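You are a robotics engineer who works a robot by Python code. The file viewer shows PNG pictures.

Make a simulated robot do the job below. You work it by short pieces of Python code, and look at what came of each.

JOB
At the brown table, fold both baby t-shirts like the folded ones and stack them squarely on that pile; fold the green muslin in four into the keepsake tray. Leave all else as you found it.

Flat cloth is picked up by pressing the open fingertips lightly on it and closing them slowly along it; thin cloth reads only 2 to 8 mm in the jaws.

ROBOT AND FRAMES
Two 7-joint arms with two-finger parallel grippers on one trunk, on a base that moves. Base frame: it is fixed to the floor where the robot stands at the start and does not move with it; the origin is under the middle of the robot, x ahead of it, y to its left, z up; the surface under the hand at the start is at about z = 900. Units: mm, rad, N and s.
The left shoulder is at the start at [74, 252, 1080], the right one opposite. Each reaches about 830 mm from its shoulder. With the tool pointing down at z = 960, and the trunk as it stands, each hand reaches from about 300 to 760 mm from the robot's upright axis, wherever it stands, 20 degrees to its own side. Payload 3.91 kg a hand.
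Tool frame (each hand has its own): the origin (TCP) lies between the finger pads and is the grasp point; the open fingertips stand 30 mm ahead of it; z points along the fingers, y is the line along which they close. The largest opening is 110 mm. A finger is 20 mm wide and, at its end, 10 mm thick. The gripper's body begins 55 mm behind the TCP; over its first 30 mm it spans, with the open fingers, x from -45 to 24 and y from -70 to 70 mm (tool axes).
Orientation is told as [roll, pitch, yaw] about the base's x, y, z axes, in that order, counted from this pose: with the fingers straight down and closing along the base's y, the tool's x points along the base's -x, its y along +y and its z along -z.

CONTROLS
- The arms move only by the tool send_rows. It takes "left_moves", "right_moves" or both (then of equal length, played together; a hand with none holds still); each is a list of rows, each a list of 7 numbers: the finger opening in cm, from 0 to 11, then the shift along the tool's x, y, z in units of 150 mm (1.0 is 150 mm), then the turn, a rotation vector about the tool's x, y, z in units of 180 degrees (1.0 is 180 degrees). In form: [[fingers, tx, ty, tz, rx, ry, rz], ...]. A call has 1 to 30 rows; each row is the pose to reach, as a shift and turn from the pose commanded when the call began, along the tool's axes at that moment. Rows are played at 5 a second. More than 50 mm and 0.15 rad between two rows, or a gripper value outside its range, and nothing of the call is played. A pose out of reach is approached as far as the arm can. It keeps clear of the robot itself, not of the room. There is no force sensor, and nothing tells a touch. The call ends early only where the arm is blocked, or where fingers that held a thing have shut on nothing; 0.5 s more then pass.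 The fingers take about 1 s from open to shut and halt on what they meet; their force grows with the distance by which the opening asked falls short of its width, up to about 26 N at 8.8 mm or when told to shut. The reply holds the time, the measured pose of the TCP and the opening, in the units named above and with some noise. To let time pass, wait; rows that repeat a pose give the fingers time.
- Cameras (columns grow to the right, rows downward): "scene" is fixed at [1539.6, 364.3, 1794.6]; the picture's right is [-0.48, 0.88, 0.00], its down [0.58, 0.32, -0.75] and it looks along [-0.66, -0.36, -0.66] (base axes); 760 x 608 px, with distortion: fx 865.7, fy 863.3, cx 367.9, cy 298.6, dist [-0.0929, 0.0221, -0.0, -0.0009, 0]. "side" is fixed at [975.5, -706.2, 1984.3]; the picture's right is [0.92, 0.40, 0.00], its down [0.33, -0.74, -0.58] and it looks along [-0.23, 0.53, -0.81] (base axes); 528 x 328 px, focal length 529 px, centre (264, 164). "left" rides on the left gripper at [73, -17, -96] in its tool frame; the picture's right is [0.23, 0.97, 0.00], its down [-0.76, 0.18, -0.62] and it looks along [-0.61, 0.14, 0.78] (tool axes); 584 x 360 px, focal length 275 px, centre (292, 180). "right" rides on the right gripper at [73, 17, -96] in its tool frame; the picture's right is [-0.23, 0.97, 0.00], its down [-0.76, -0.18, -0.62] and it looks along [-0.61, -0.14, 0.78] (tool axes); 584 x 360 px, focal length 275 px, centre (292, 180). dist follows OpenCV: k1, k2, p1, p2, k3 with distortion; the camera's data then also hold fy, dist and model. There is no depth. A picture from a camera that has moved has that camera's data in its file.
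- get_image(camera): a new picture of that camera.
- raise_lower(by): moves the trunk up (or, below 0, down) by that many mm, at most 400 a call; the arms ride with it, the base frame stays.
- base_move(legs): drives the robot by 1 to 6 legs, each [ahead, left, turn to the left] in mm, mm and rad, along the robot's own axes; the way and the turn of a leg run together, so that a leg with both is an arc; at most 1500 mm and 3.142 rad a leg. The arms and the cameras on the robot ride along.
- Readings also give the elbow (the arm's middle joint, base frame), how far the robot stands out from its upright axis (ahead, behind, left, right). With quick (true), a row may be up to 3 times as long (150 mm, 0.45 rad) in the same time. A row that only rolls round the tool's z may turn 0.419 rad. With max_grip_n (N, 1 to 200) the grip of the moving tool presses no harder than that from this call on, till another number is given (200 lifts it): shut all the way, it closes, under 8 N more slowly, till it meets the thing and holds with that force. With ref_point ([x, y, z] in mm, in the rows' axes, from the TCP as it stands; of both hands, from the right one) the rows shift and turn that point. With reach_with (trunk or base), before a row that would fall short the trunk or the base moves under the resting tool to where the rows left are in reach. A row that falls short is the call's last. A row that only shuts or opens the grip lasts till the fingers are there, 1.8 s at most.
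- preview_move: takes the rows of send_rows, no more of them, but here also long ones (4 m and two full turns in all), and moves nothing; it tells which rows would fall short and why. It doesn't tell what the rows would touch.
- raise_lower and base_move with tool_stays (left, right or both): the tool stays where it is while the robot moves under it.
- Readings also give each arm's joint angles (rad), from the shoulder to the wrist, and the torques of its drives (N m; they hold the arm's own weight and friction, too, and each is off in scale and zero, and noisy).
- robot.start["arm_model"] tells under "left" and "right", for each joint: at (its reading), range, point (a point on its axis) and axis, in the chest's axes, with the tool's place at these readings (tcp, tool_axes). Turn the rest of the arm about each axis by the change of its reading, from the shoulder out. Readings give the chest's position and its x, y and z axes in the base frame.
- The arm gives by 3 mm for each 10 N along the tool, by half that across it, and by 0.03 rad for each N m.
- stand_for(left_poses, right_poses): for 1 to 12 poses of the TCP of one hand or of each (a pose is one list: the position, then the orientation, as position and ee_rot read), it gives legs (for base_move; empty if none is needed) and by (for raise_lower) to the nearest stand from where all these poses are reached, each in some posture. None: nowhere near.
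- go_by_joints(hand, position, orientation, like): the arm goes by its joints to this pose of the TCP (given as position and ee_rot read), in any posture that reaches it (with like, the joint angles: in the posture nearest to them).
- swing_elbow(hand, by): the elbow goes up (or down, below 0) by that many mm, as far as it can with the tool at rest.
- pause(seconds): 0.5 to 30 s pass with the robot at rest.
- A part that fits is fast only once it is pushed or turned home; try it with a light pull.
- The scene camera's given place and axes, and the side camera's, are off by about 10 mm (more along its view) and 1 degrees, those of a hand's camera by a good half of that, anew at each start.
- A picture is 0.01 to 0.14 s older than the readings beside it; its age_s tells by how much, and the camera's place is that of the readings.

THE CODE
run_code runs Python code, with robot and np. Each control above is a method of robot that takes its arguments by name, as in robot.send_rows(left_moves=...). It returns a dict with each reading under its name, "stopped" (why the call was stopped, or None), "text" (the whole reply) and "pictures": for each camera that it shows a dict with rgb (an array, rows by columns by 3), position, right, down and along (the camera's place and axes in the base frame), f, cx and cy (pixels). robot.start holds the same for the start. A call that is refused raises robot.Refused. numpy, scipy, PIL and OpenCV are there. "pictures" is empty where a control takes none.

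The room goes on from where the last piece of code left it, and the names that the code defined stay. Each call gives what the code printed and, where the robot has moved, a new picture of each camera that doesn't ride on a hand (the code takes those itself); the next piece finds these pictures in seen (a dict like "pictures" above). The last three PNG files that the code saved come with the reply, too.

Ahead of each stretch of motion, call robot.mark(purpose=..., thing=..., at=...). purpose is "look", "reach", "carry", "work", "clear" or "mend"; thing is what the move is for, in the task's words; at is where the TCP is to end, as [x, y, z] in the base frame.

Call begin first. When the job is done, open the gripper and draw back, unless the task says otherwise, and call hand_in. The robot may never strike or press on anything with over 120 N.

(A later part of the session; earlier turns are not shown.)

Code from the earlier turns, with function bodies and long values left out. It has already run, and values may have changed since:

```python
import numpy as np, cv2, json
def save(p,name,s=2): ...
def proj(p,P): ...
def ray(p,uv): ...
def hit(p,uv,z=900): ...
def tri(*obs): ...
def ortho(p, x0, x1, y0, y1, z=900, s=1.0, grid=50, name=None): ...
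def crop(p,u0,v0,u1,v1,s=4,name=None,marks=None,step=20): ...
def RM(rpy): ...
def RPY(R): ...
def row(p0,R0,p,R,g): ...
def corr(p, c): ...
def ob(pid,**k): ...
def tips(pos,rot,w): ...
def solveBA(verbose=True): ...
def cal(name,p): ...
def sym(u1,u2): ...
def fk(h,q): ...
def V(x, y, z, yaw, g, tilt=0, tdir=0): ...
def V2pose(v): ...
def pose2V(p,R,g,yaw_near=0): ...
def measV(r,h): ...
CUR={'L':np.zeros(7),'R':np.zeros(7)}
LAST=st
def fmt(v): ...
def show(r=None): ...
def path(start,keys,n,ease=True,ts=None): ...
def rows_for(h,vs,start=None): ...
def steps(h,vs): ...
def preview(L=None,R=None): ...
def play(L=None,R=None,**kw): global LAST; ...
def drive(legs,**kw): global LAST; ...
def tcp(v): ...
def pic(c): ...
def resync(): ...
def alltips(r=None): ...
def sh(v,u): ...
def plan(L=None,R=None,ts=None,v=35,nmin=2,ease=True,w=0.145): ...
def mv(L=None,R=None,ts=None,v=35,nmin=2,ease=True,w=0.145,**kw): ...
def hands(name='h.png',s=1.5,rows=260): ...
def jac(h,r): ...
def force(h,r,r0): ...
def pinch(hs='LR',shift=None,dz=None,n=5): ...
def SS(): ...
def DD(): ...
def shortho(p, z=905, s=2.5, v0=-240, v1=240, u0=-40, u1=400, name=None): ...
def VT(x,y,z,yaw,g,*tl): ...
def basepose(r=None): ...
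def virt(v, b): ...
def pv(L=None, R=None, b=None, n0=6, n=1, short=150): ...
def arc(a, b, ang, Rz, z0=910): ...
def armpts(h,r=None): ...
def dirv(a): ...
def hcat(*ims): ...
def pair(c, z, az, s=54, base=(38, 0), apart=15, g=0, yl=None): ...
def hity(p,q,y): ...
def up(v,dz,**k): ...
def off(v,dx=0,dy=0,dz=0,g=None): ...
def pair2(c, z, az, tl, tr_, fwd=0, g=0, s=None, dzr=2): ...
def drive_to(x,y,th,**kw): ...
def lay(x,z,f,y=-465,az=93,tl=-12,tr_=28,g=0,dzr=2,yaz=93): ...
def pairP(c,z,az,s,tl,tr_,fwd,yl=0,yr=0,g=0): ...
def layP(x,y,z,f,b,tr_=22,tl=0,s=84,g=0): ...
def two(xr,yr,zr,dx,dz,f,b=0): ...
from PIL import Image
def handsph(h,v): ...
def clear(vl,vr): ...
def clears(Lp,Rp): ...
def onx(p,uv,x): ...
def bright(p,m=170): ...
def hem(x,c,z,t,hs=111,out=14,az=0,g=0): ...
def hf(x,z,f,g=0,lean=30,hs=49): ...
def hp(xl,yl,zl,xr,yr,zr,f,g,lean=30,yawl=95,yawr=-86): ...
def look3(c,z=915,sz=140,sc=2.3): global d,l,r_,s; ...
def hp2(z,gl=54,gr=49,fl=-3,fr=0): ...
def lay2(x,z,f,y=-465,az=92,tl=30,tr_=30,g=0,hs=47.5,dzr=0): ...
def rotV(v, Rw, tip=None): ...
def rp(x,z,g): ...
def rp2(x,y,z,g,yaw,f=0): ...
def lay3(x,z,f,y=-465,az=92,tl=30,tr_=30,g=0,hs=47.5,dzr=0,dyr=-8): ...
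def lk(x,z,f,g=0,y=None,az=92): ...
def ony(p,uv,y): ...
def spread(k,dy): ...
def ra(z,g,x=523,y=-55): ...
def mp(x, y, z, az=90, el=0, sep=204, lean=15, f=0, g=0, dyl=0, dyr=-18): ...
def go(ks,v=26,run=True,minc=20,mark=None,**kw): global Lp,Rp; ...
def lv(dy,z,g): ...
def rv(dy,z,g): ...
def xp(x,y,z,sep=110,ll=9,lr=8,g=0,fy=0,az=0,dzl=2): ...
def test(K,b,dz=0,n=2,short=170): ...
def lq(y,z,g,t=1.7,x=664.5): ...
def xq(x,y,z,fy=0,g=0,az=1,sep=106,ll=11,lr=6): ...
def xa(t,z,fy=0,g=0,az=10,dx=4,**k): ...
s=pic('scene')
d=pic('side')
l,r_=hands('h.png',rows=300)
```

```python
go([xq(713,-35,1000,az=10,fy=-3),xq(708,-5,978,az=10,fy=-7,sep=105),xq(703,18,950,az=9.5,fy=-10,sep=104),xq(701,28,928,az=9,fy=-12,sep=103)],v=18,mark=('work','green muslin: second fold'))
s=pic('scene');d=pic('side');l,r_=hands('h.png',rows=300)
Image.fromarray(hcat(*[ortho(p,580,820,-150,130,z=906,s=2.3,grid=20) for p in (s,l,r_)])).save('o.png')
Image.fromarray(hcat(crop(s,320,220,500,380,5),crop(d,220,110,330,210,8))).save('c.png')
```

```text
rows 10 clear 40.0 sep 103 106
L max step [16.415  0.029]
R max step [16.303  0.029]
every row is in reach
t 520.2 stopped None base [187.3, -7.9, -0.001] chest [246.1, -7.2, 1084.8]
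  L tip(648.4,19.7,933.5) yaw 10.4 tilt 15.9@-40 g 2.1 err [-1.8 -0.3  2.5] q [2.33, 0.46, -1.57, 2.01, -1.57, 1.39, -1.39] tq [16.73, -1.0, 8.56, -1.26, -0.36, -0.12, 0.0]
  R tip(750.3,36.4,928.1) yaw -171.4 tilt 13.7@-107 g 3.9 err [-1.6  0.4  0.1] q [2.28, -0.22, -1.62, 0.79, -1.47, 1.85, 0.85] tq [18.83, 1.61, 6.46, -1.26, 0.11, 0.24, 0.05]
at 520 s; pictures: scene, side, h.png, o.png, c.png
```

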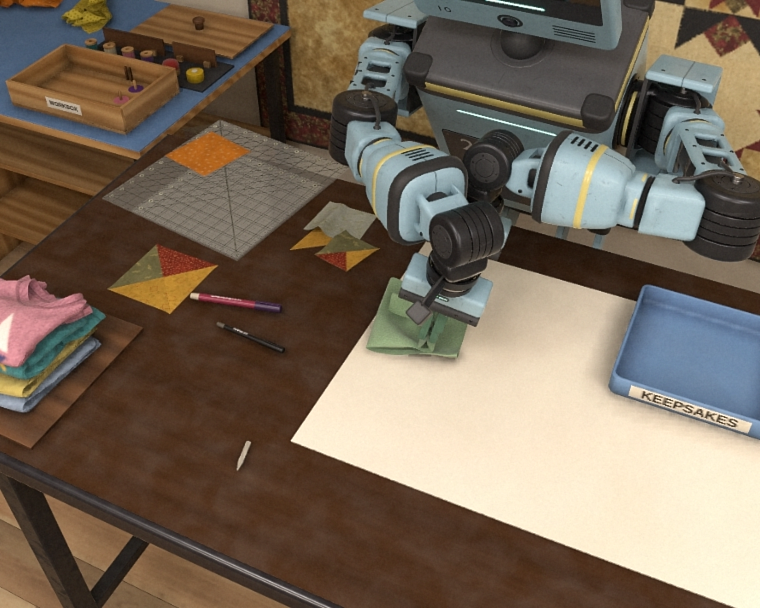

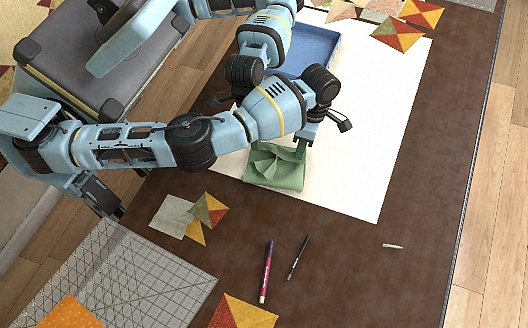

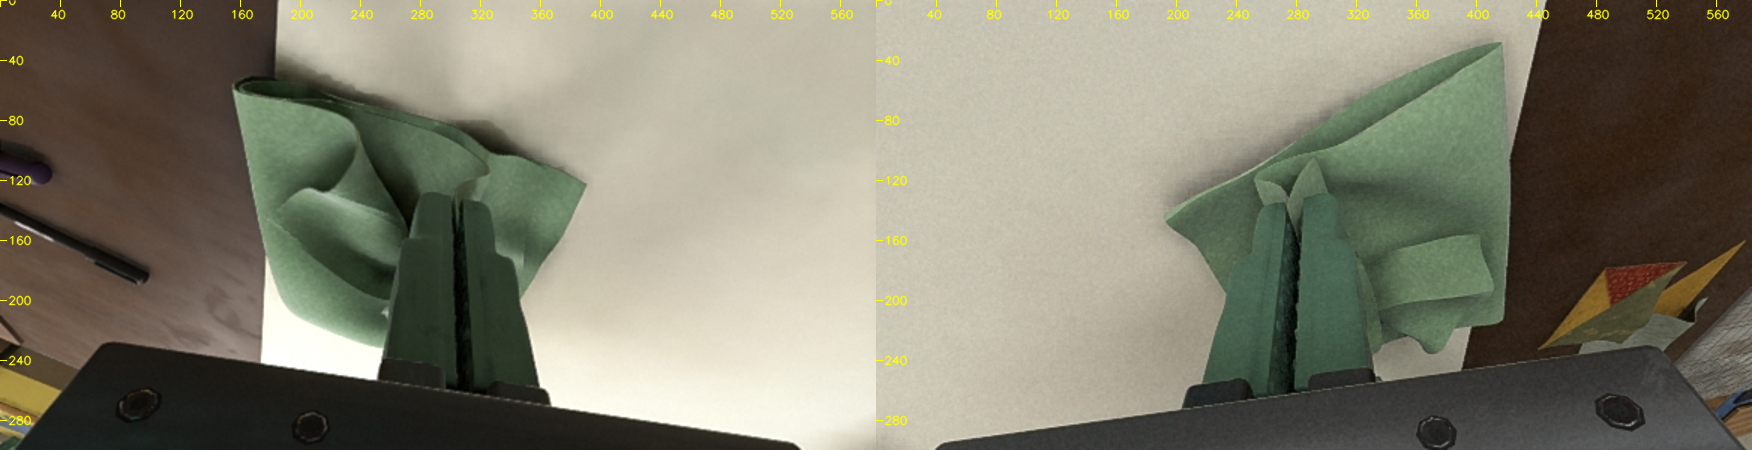

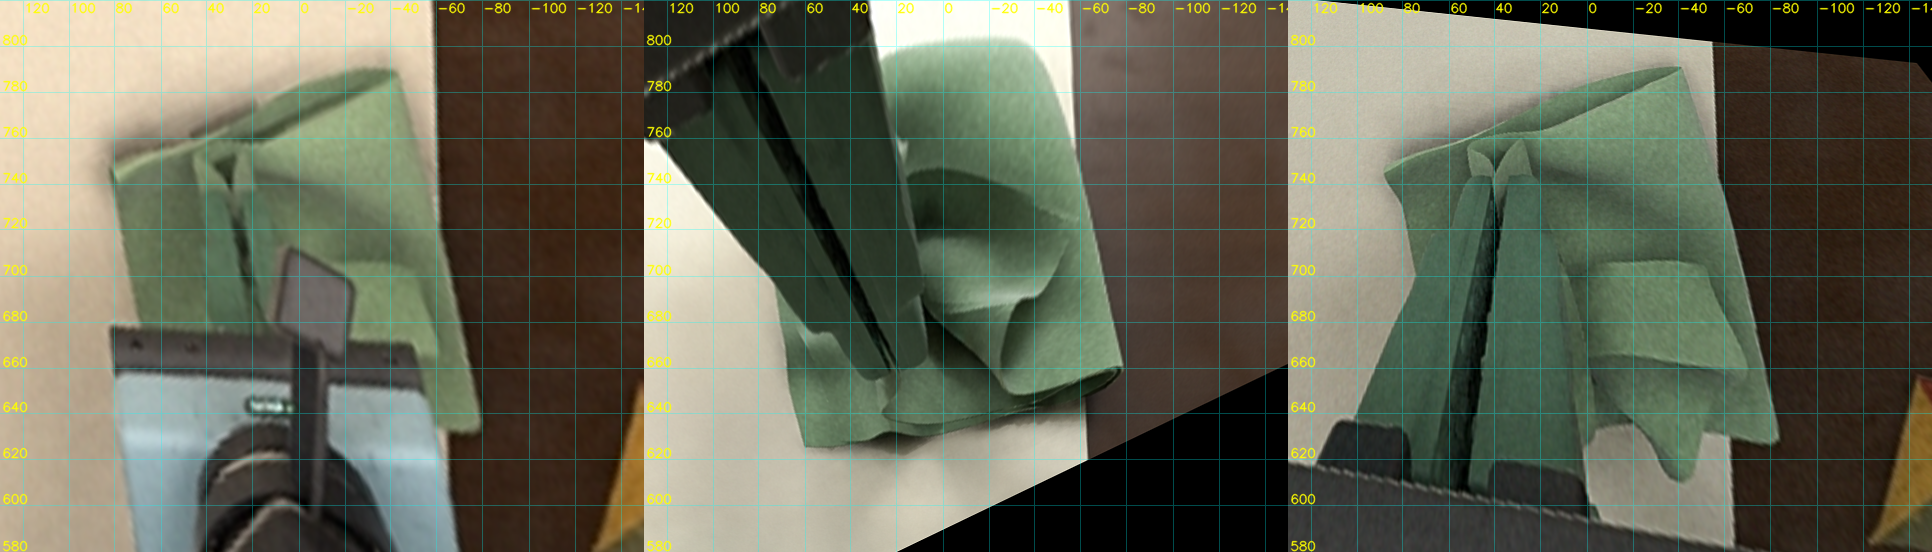

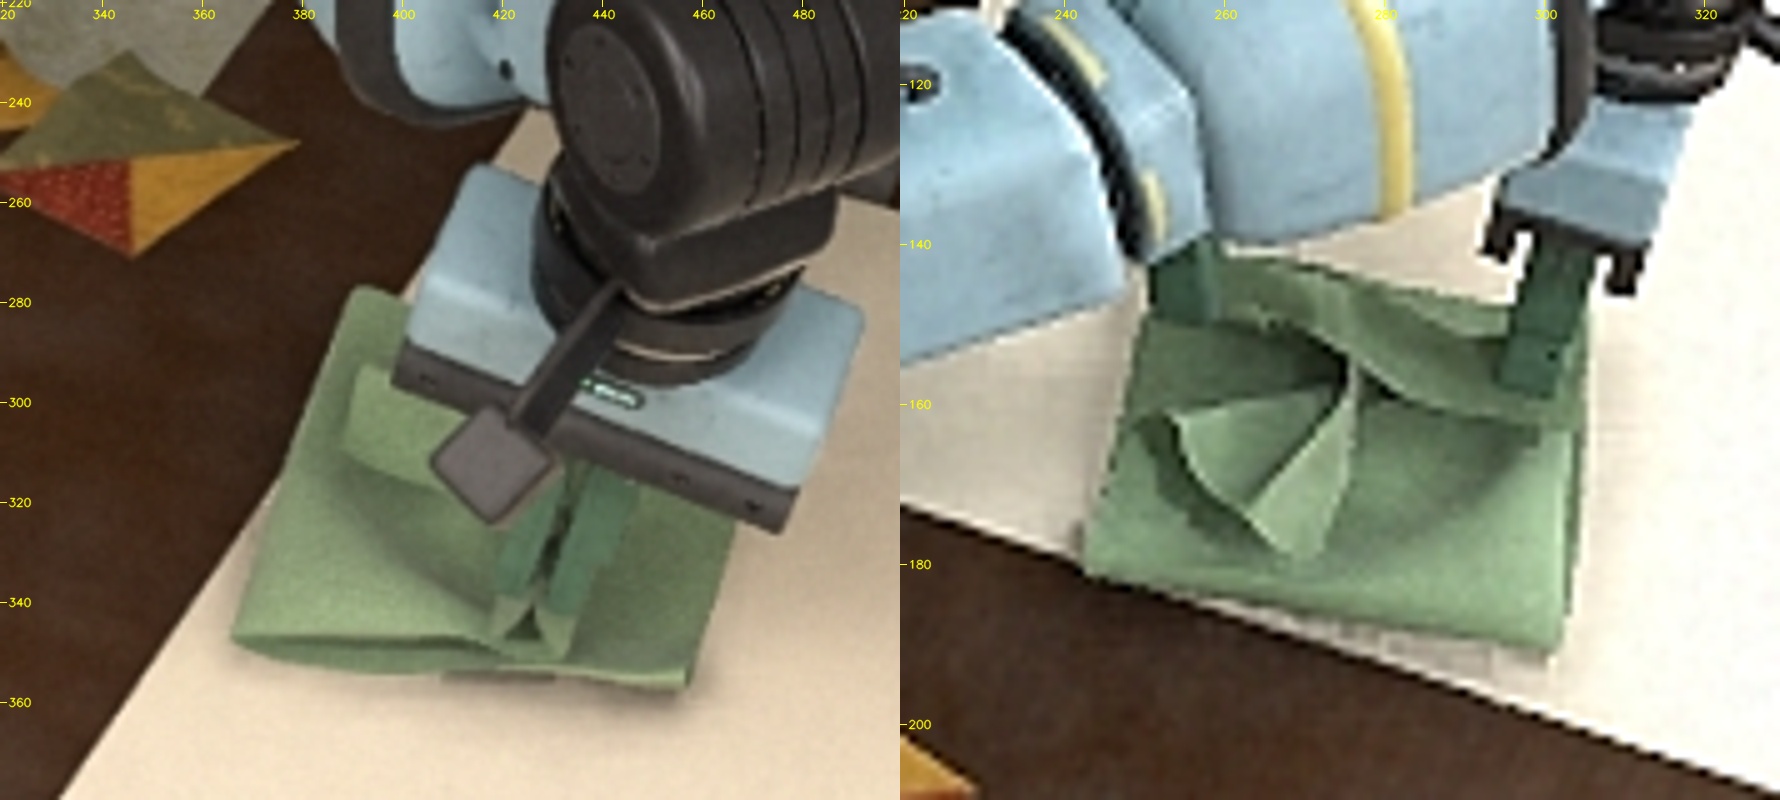

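```python
def xs(t,z,g,fy=-12):
    c=np.array([701,28])+t*dirv(103); return xq(c[0],c[1],z,az=10,fy=fy,sep=103,g=g)
ks=[xs(1,921,0),xs(2,917,0),xs(3,917,14),xs(6,917,24),xs(18,918,24),xs(32,920,24),xs(46,922,24),xs(60,926,24,-11),xs(70,942,24,-9),xs(74,970,24,-6),xs(74,1000,24,-3)]
Lp=[off(k[0],0,0,-2) for k in ks];Rp=[k[1] for k in ks]
print(min(clears(Lp,Rp)))
if preview(Lp,Rp):
    play(Lp[:8],Rp[:8])
    robot.mark(purpose='clear',thing='green muslin, folded in four',at=tcp(Lp[-1]))
    play(Lp[8:],Rp[8:]);show()
    s=pic('scene');d=pic('side');l,r_=hands('h.png',rows=300)
    Image.fromarray(hcat(*[ortho(p,580,820,-150,130,z=908,s=2.3,grid=20) for p in (s,l,r_)])).save('o.png')
    Image.fromarray(hcat(crop(s,320,220,500,380,5),crop(d,220,110,330,210,8))).save('c.png')
```

```text
40.0
L max step [30.16   0.052]
R max step [30.163  0.052]
right hand would fall short: row 5, 6, 7, 8, 9, 10, 11 (row 5: the arm would meet the robot's body; short by 15.0 mm and 0.0 rad; no clear posture reaches the last pose from here; it does with the base 0.0 mm ahead and 100.0 to the left; it does with the tool turned by [0.209, -0.157, -0.017] rad about the base axes; with reach_with the robot looks for a place from which the rows are in reach)
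at 520 s; pictures: scene, side
```

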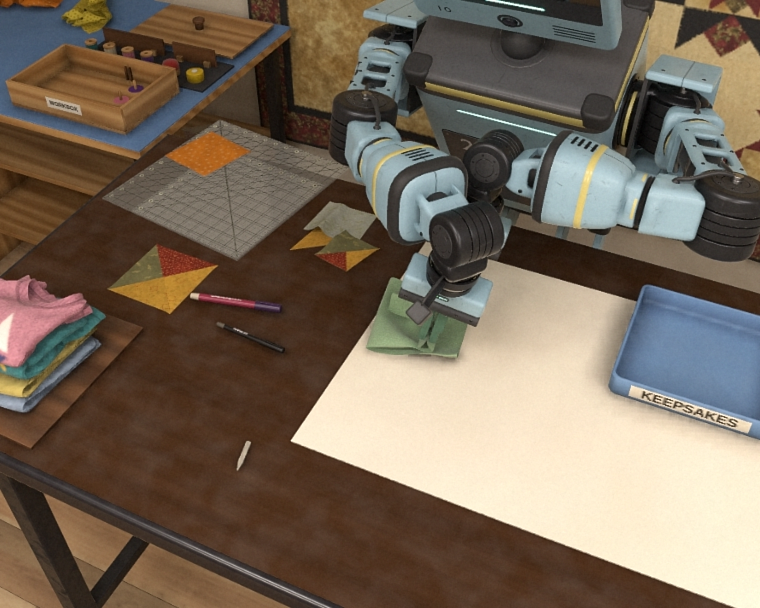

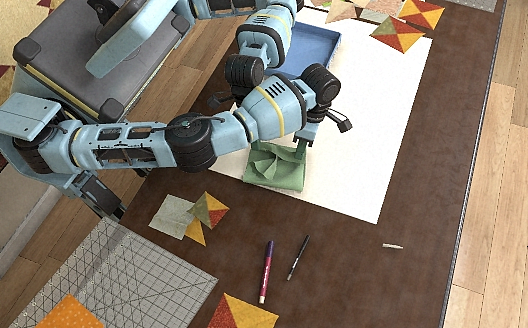

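```python
ks=[xs(1,921,0,-11),xs(2,917,0,-10),xs(3,917,14,-9),xs(6,917,24,-8),xs(18,918,24,-5),xs(32,920,24,-1),xs(46,923,24,3),xs(60,927,24,7),xs(68,944,24,10),xs(70,972,24,11),xs(66,1000,24,11)]
Lp=[off(k[0],0,0,-2) for k in ks];Rp=[k[1] for k in ks]
print(min(clears(Lp,Rp)))
if preview(Lp,Rp):
    play(Lp[:8],Rp[:8])
    robot.mark(purpose='clear',thing='green muslin, folded in four',at=tcp(Lp[-1]))
    play(Lp[8:],Rp[8:]);show()
    s=pic('scene');d=pic('side');l,r_=hands('h.png',rows=300)
    Image.fromarray(hcat(*[ortho(p,580,820,-150,130,z=908,s=2.3,grid=20) for p in (s,l,r_)])).save('o.png')
    Image.fromarray(hcat(crop(s,320,220,500,380,5),crop(d,220,110,330,210,8))).save('c.png')
```

```text
40.0
L max step [28.284  0.07 ]
R max step [28.284  0.07 ]
every row is in reach
t 523.3 stopped None base [187.3, -7.9, -0.001] chest [245.7, -7.6, 1087.8]
  L tip(634.9,84.1,1003.1) yaw 8.7 tilt 14.7@55 g 23.9 err [-0.6  0.8  2.1] q [2.53, 0.39, -1.6, 1.9, -1.33, 1.77, -1.5] tq [17.21, -1.21, 7.91, -2.44, -0.34, 0.41, 0.0]
  R tip(734.8,101.8,999.5) yaw -169.4 tilt 12.6@129 g 24.2 err [-2.   0.5 -0.5] q [2.31, -0.18, -1.39, 0.79, -1.32, 1.73, 0.85] tq [18.66, 2.04, 6.36, 0.49, 0.43, -0.14, 0.01]
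at 523 s; pictures: scene, side, h.png, o.png, c.png
```

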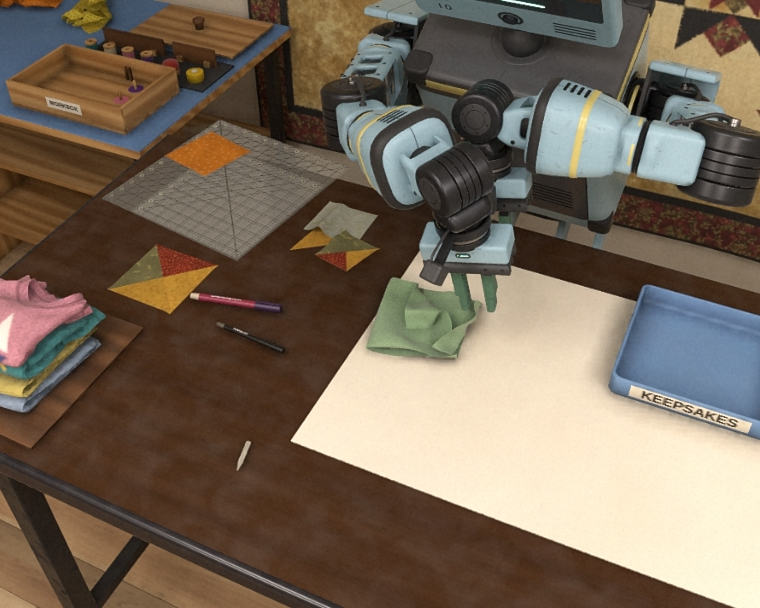

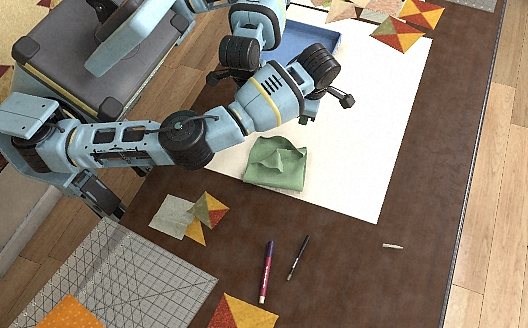

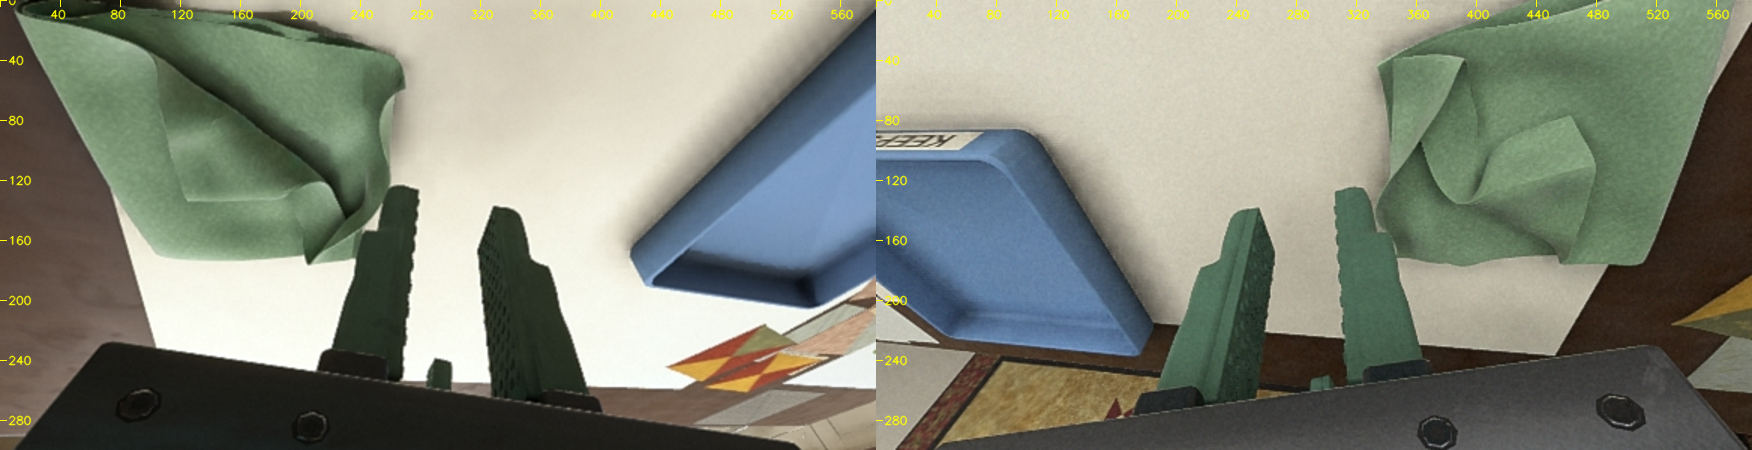

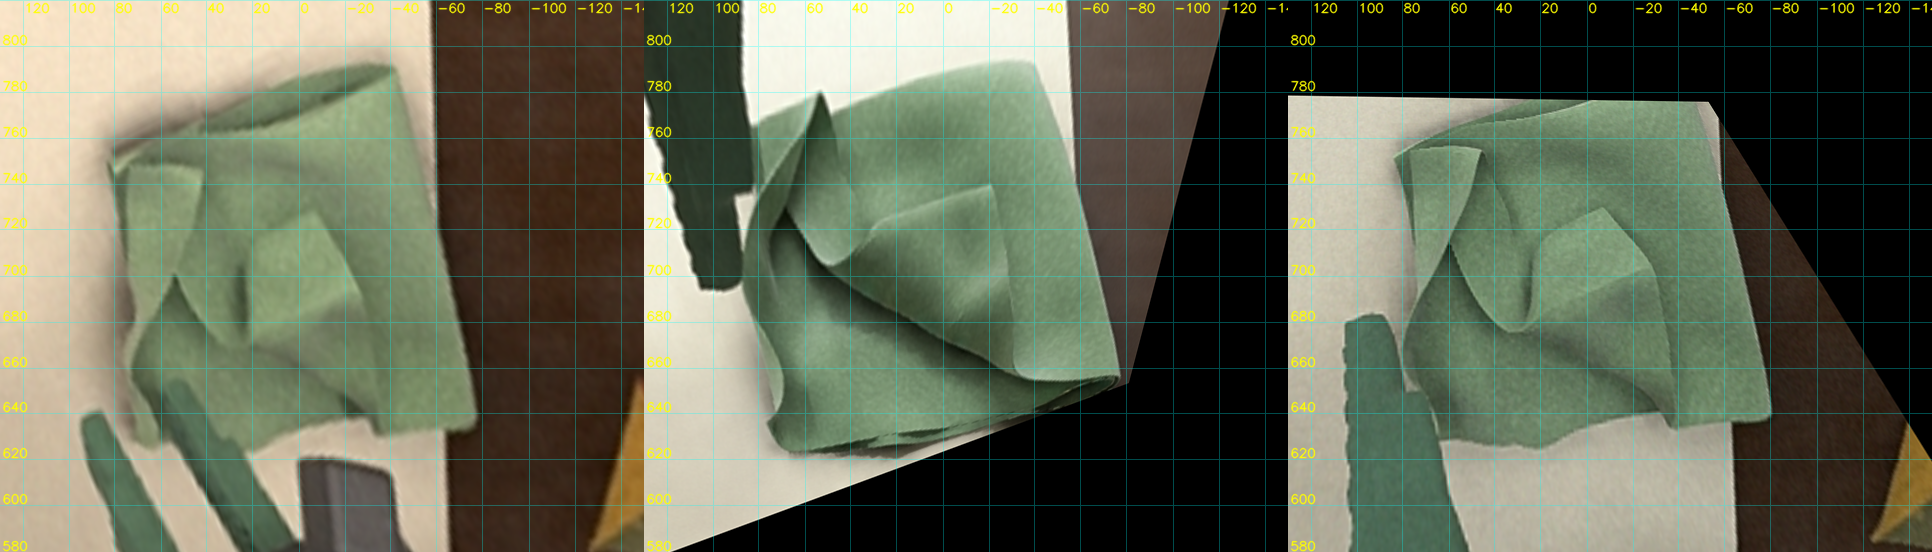

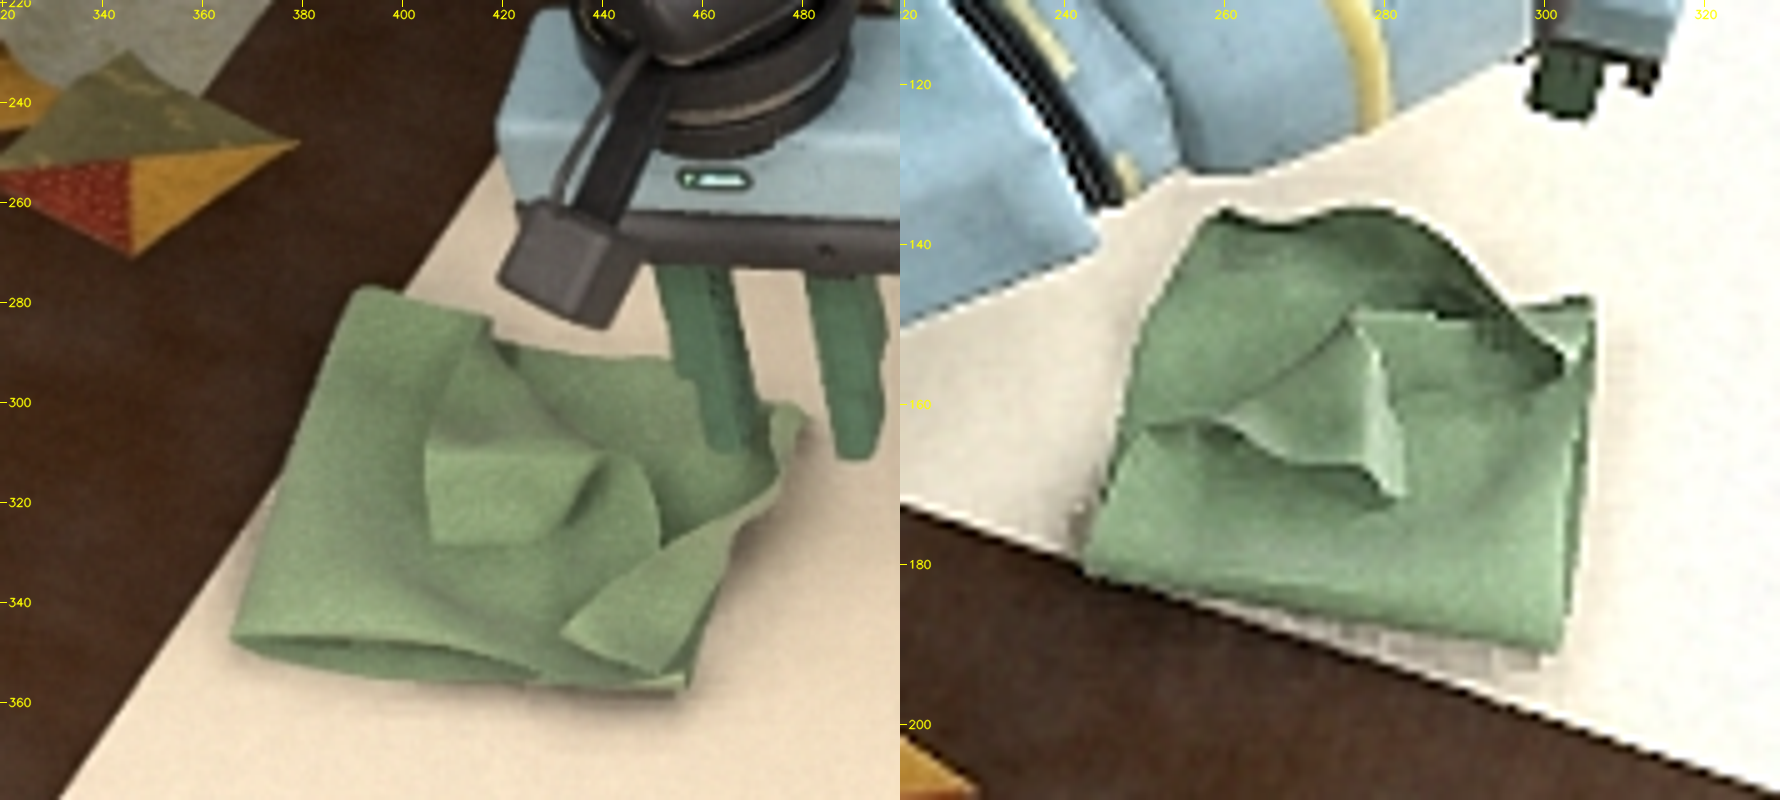

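```python
print('ear tip',tri((s,(406,328)),(r_,(462,78))),tri((s,(406,328)),(l,(125,133))))
print('ear crease',tri((s,(404.5,310)),(r_,(479,109))))
print('ear root',tri((s,(417.5,283.5)),(r_,(456,175))),tri((s,(417.5,283.5)),(l,(103,38))))
print('ear top',tri((s,(440,310)),(r_,(395,136))))
print('flap corner',tri((s,(431.5,346)),(r_,(393,39))),tri((s,(431.5,346)),(l,(206,176))))
print('fold near',tri((s,(391,277)),(r_,(510,176))),tri((d,(243,181)),(r_,(510,176))))
print('fold far',tri((s,(365.5,346.5)),(d,(302,191))))
Image.fromarray(hcat(crop(l,0,0,290,200,3.3),crop(r_,320,0,584,200,3.3))).save('h.png')
```

```text
ear tip (array([729.1,  -6.8, 908.7]), [0.0, 0.0]) (array([731.6, -12.4, 912.9]), [6.8, 6.8])
ear crease (array([721.5, -13.4, 936.1]), [0.0, 0.0])
ear root (array([660.6, -21. , 936. ]), [0.3, 0.3]) (array([649. , -25.9, 925. ]), [0.2, 0.2])
ear top (array([694.7,  32.4, 933.1]), [1.1, 1.1])
flap corner (array([760.4,  47.7, 924.6]), [0.1, 0.1]) (array([760.4,  50. , 925. ]), [2.0, 2.0])
fold near (array([649.1, -71.2, 920.2]), [0.3, 0.3]) (array([648.1, -74.9, 915.1]), [2.7, 2.7])
fold far (array([790.6, -42.2, 909.4]), [0.5, 0.5])
at 523 s; pictures: h.png
```

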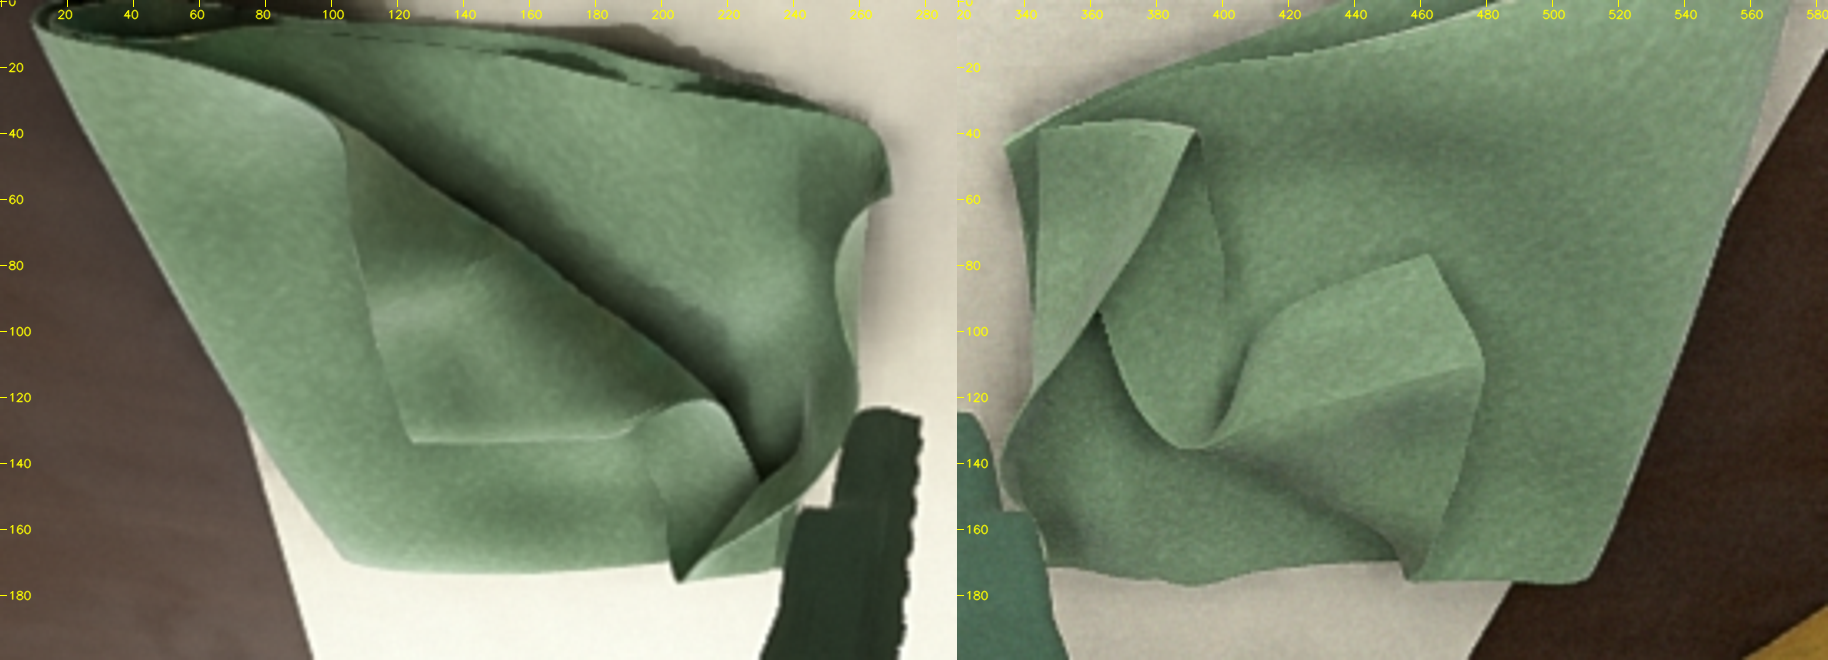

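```python
def rf(z,g=29,dn=0,t=6): 
    c=np.array([721,-59])+(11+dn)*dirv(104); return V(c[0],c[1],z,-166,g,t,104)
Lk=[V(615,160,1030,6,24,10,30),V(595,240,1065,3,24,8,0),V(587,272,1080,0,24,8,0)]
Rk=[V(732,30,1000,-168,28,9,125),V(721,-42,968,-166,29,6,104),rf(928)]
Lp,Rp=plan(Lk,Rk,v=26,ts=[0,1,2,2.6])
print(len(Lp),min(clears(Lp,Rp)))
if min(clears(Lp,Rp))>25 and preview(Lp,Rp):
    robot.mark(purpose='reach',thing='green muslin, folded in four',at=tcp(rf(903)))
    play(Lp,Rp);show()
    s=pic('scene');d=pic('side');r_=pic('right')
    Image.fromarray(hcat(crop(r_,120,0,440,240,3.2),ortho(r_,660,800,-110,20,z=912,s=5.5,grid=10))).save('o.png')
```

```text
13 31.0
L max step [24.55   0.031]
R max step [23.159  0.026]
every row is in reach
t 526.4 stopped None base [187.3, -7.9, -0.001] chest [245.7, -7.5, 1087.7]
  L tip(587.2,272.3,1081.1) yaw 0.3 tilt 7.5@-3 g 23.9 err [0.2 0.3 1.1] q [2.6, 1.06, -1.38, 2.1, -1.15, 1.9, -2.01] tq [12.29, -5.24, 6.42, -2.62, -0.33, 0.21, -0.03]
  R tip(716.7,-47.7,928.2) yaw -165.6 tilt 5.7@106 g 27.2 err [-1.6  0.6  0.2] q [2.18, 0.34, -1.45, 1.54, -1.45, 1.63, 0.96] tq [18.09, 1.21, 8.98, -0.63, 0.19, -0.09, 0.01]
at 526 s; pictures: scene, side, o.png
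```

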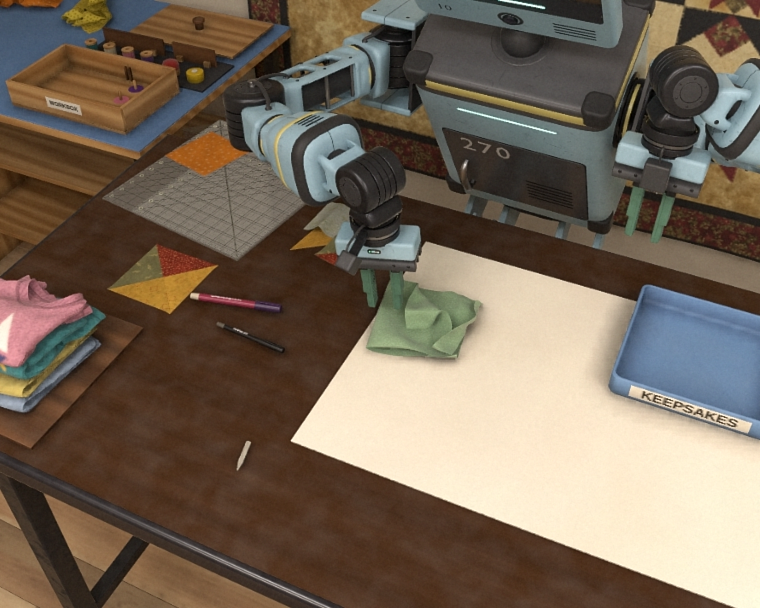

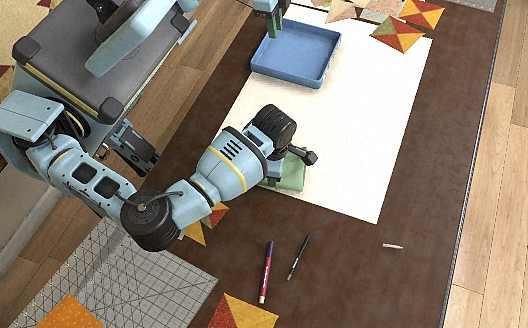

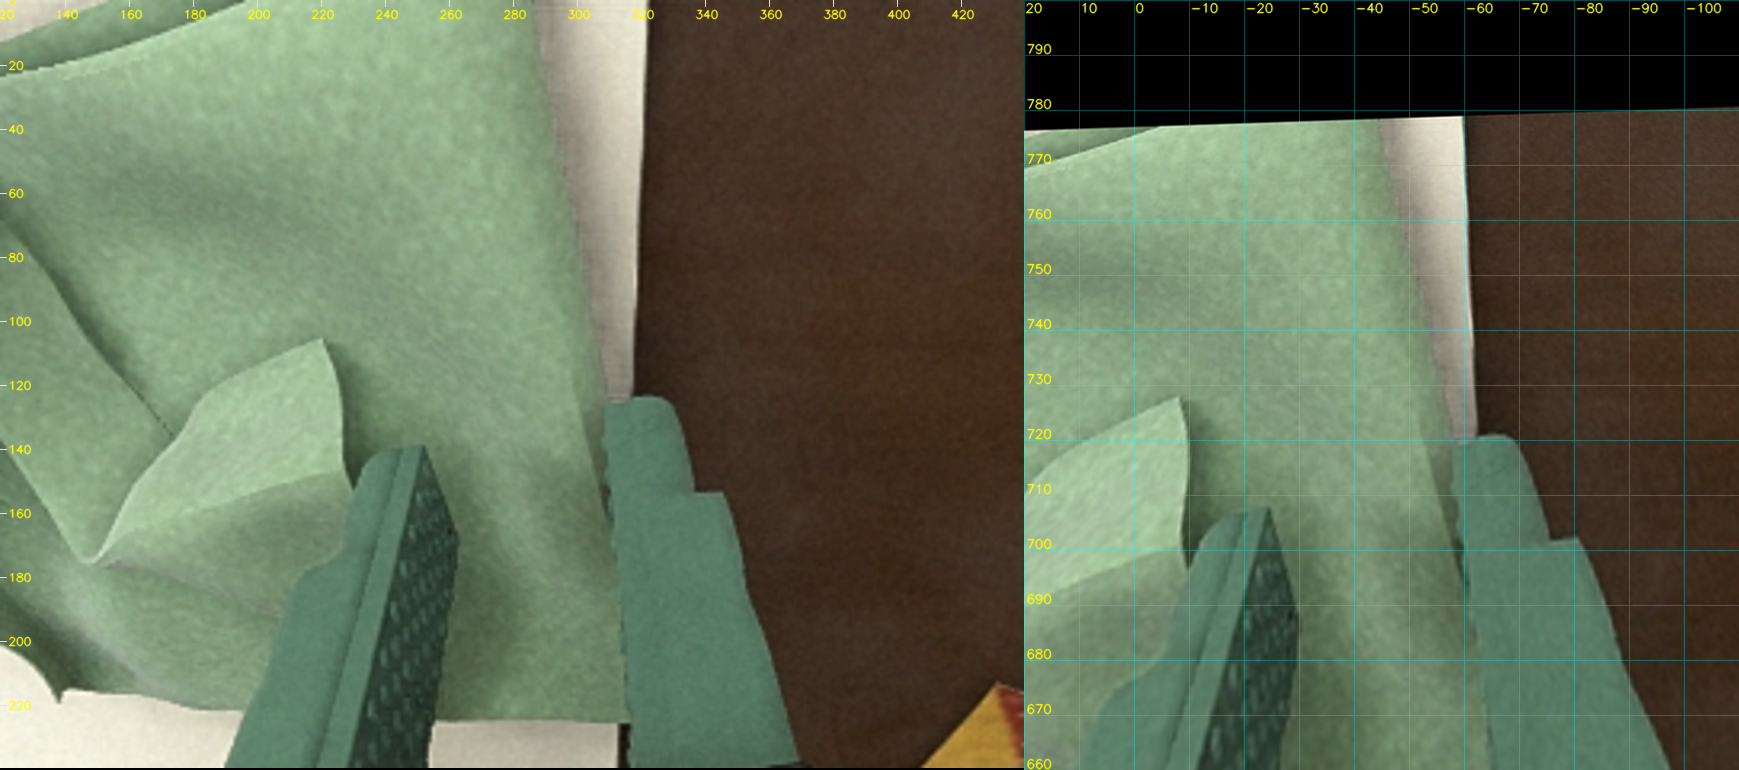

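```python
r0=LAST
play(None,[off(rf(917,31,-2),2,0,0),off(rf(906,31,-2),2,0,0),off(rf(899.5,31,-2),2,0,0)]);show(); print(force('R',LAST,r0))
r1_=pic('right')
if force('R',LAST,r0)[2]>2.5:
    pinch('R',shift={'R':dirv(104)*8},dz={'R':0},n=5);show()
r_=pic('right');s=pic('scene')
Image.fromarray(hcat(crop(r1_,160,30,400,240,3.4),crop(r_,160,30,400,240,3.4))).save('o.png')
```

```text
t 527.3 stopped None base [187.3, -7.9, -0.001] chest [245.4, -7.5, 1087.7]
  L tip(586.8,272.4,1081.2) yaw 0.3 tilt 7.5@-3 g 23.9 err [-0.2  0.4  1.2] q [2.6, 1.06, -1.38, 2.1, -1.15, 1.9, -2.01] tq [11.88, -5.14, 6.38, -2.62, -0.28, 0.09, -0.05]
  R tip(719.1,-50.3,901.5) yaw -165.6 tilt 5.7@103 g 31.1 err [-1.7 -0.   2. ] q [2.14, 0.35, -1.48, 1.54, -1.49, 1.59, 0.95] tq [16.18, 0.65, 7.69, 0.11, 0.12, -0.12, 0.0]
[ 1.4 -0.7  3.8]
t 529.5 stopped None base [187.3, -7.9, -0.001] chest [245.3, -7.6, 1087.7]
  L tip(586.8,272.3,1081.2) yaw 0.3 tilt 7.5@-3 g 23.9 err [-0.2  0.3  1.2] q [2.6, 1.06, -1.38, 2.1, -1.15, 1.9, -2.01] tq [12.58, -4.74, 6.79, -2.83, -0.27, 0.14, 0.06]
  R tip(717.3,-42.0,902.4) yaw -165.6 tilt 5.9@102 g 8.0 err [-1.5  0.5  2.9] q [2.14, 0.33, -1.48, 1.54, -1.49, 1.59, 0.96] tq [15.01, 0.47, 7.45, 0.33, 0.22, -0.2, 0.05]
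at 530 s; pictures: scene, side, o.png
```

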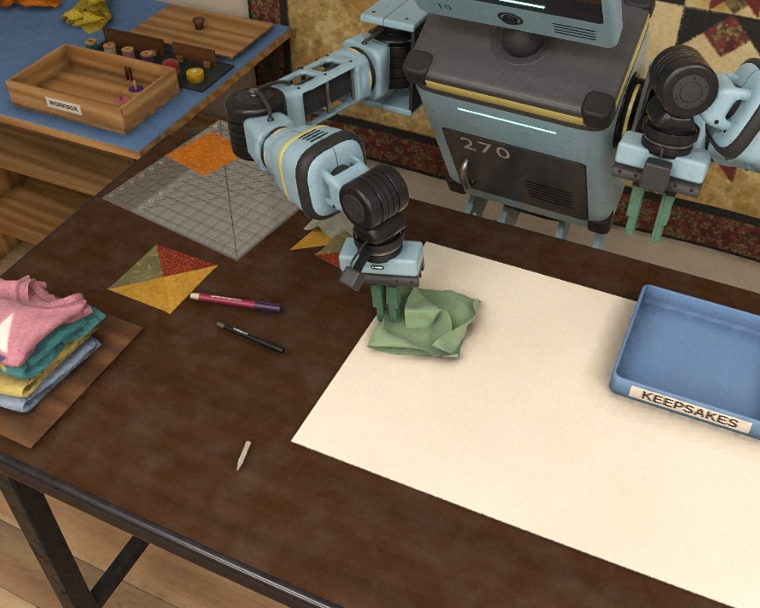

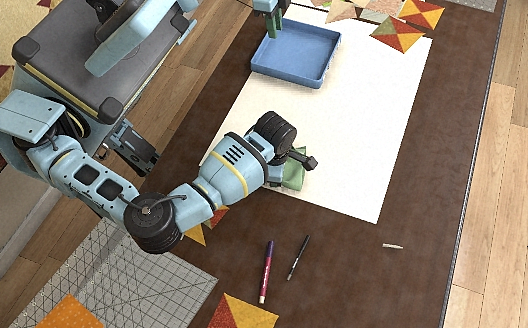

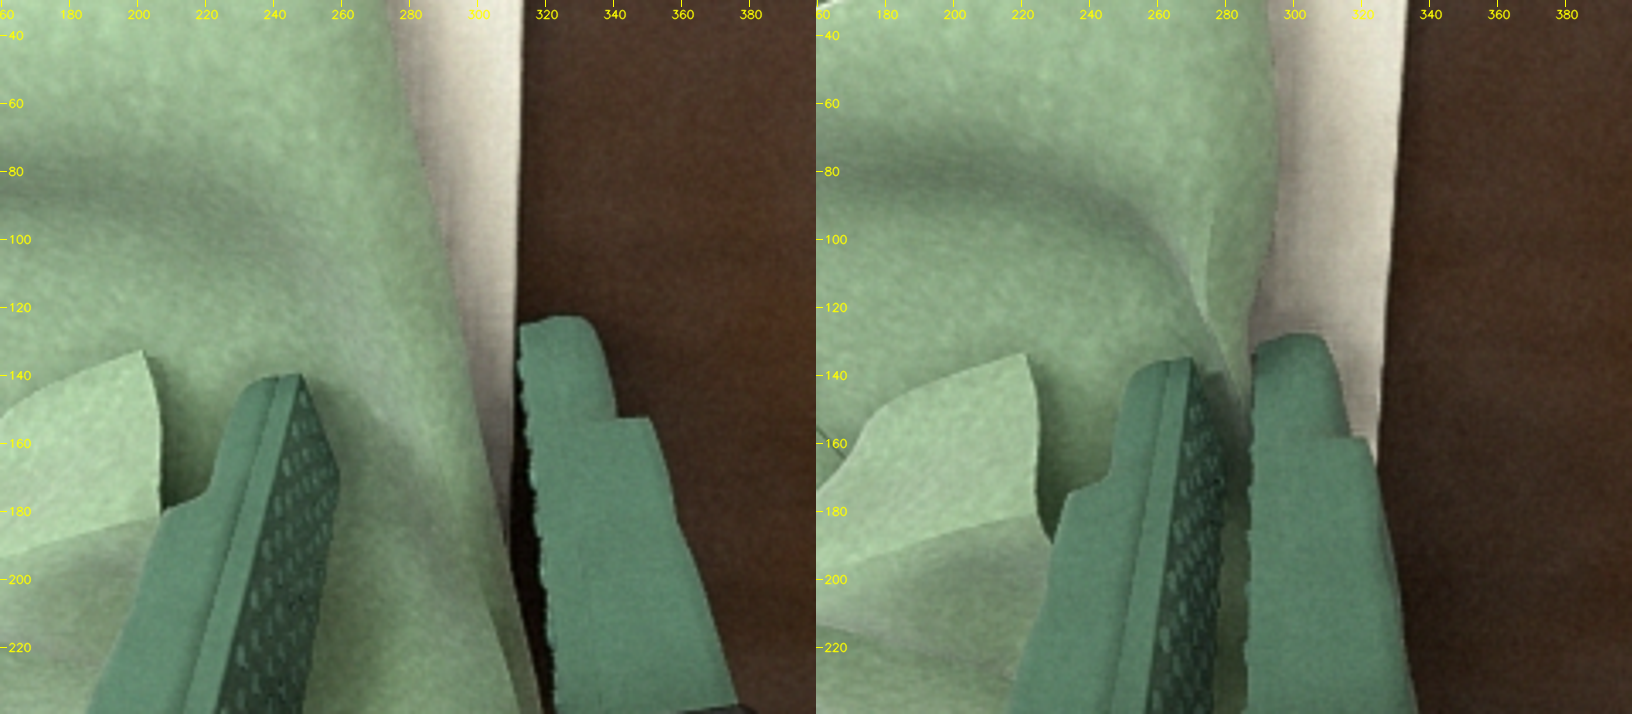

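```python
Rk=[V(716,-38,930,-166,0,4,104),V(705,-18,1000,-170,0,-6,100),V(680,-15,1085,-178,0,-18,92)]
Lp,Rp=plan(None,Rk,v=26)
print([clear(CUR['L'],v) for v in Rp][-1])
if preview(None,Rp):
    robot.mark(purpose='carry',thing='folded green muslin to the keepsake tray',at=tcp(Rp[-1]))
    play(None,Rp);show()
    s=pic('scene');d=pic('side');l,r_=hands('h.png',rows=300)
    u,v=proj(s,np.array([680,-15,1020.])).astype(int)
    Image.fromarray(hcat(crop(s,u-80,v-80,u+80,v+80,5.5),crop(d,210,90,330,200,8))).save('c.png')
```

```text
120.0
R max step [24.387  0.07 ]
every row is in reach
t 532.0 stopped None base [187.3, -7.9, -0.001] chest [245.7, -7.4, 1088.1]
  L tip(587.3,272.5,1080.8) yaw 0.3 tilt 7.4@-3 g 23.9 err [0.3 0.5 0.8] q [2.6, 1.06, -1.38, 2.1, -1.15, 1.89, -2.01] tq [13.05, -5.78, 6.95, -3.03, -0.16, 0.09, -0.09]
  R tip(678.0,-14.7,1085.2) yaw -177.8 tilt 18.2@-88 g 2.9 err [-2.   0.3  0.2] q [2.69, -0.02, -1.71, 1.2, -1.12, 1.94, 1.14] tq [16.75, 4.92, 7.18, -3.0, -0.02, 0.3, 0.11]
at 533 s; pictures: scene, side, h.png, c.png
```

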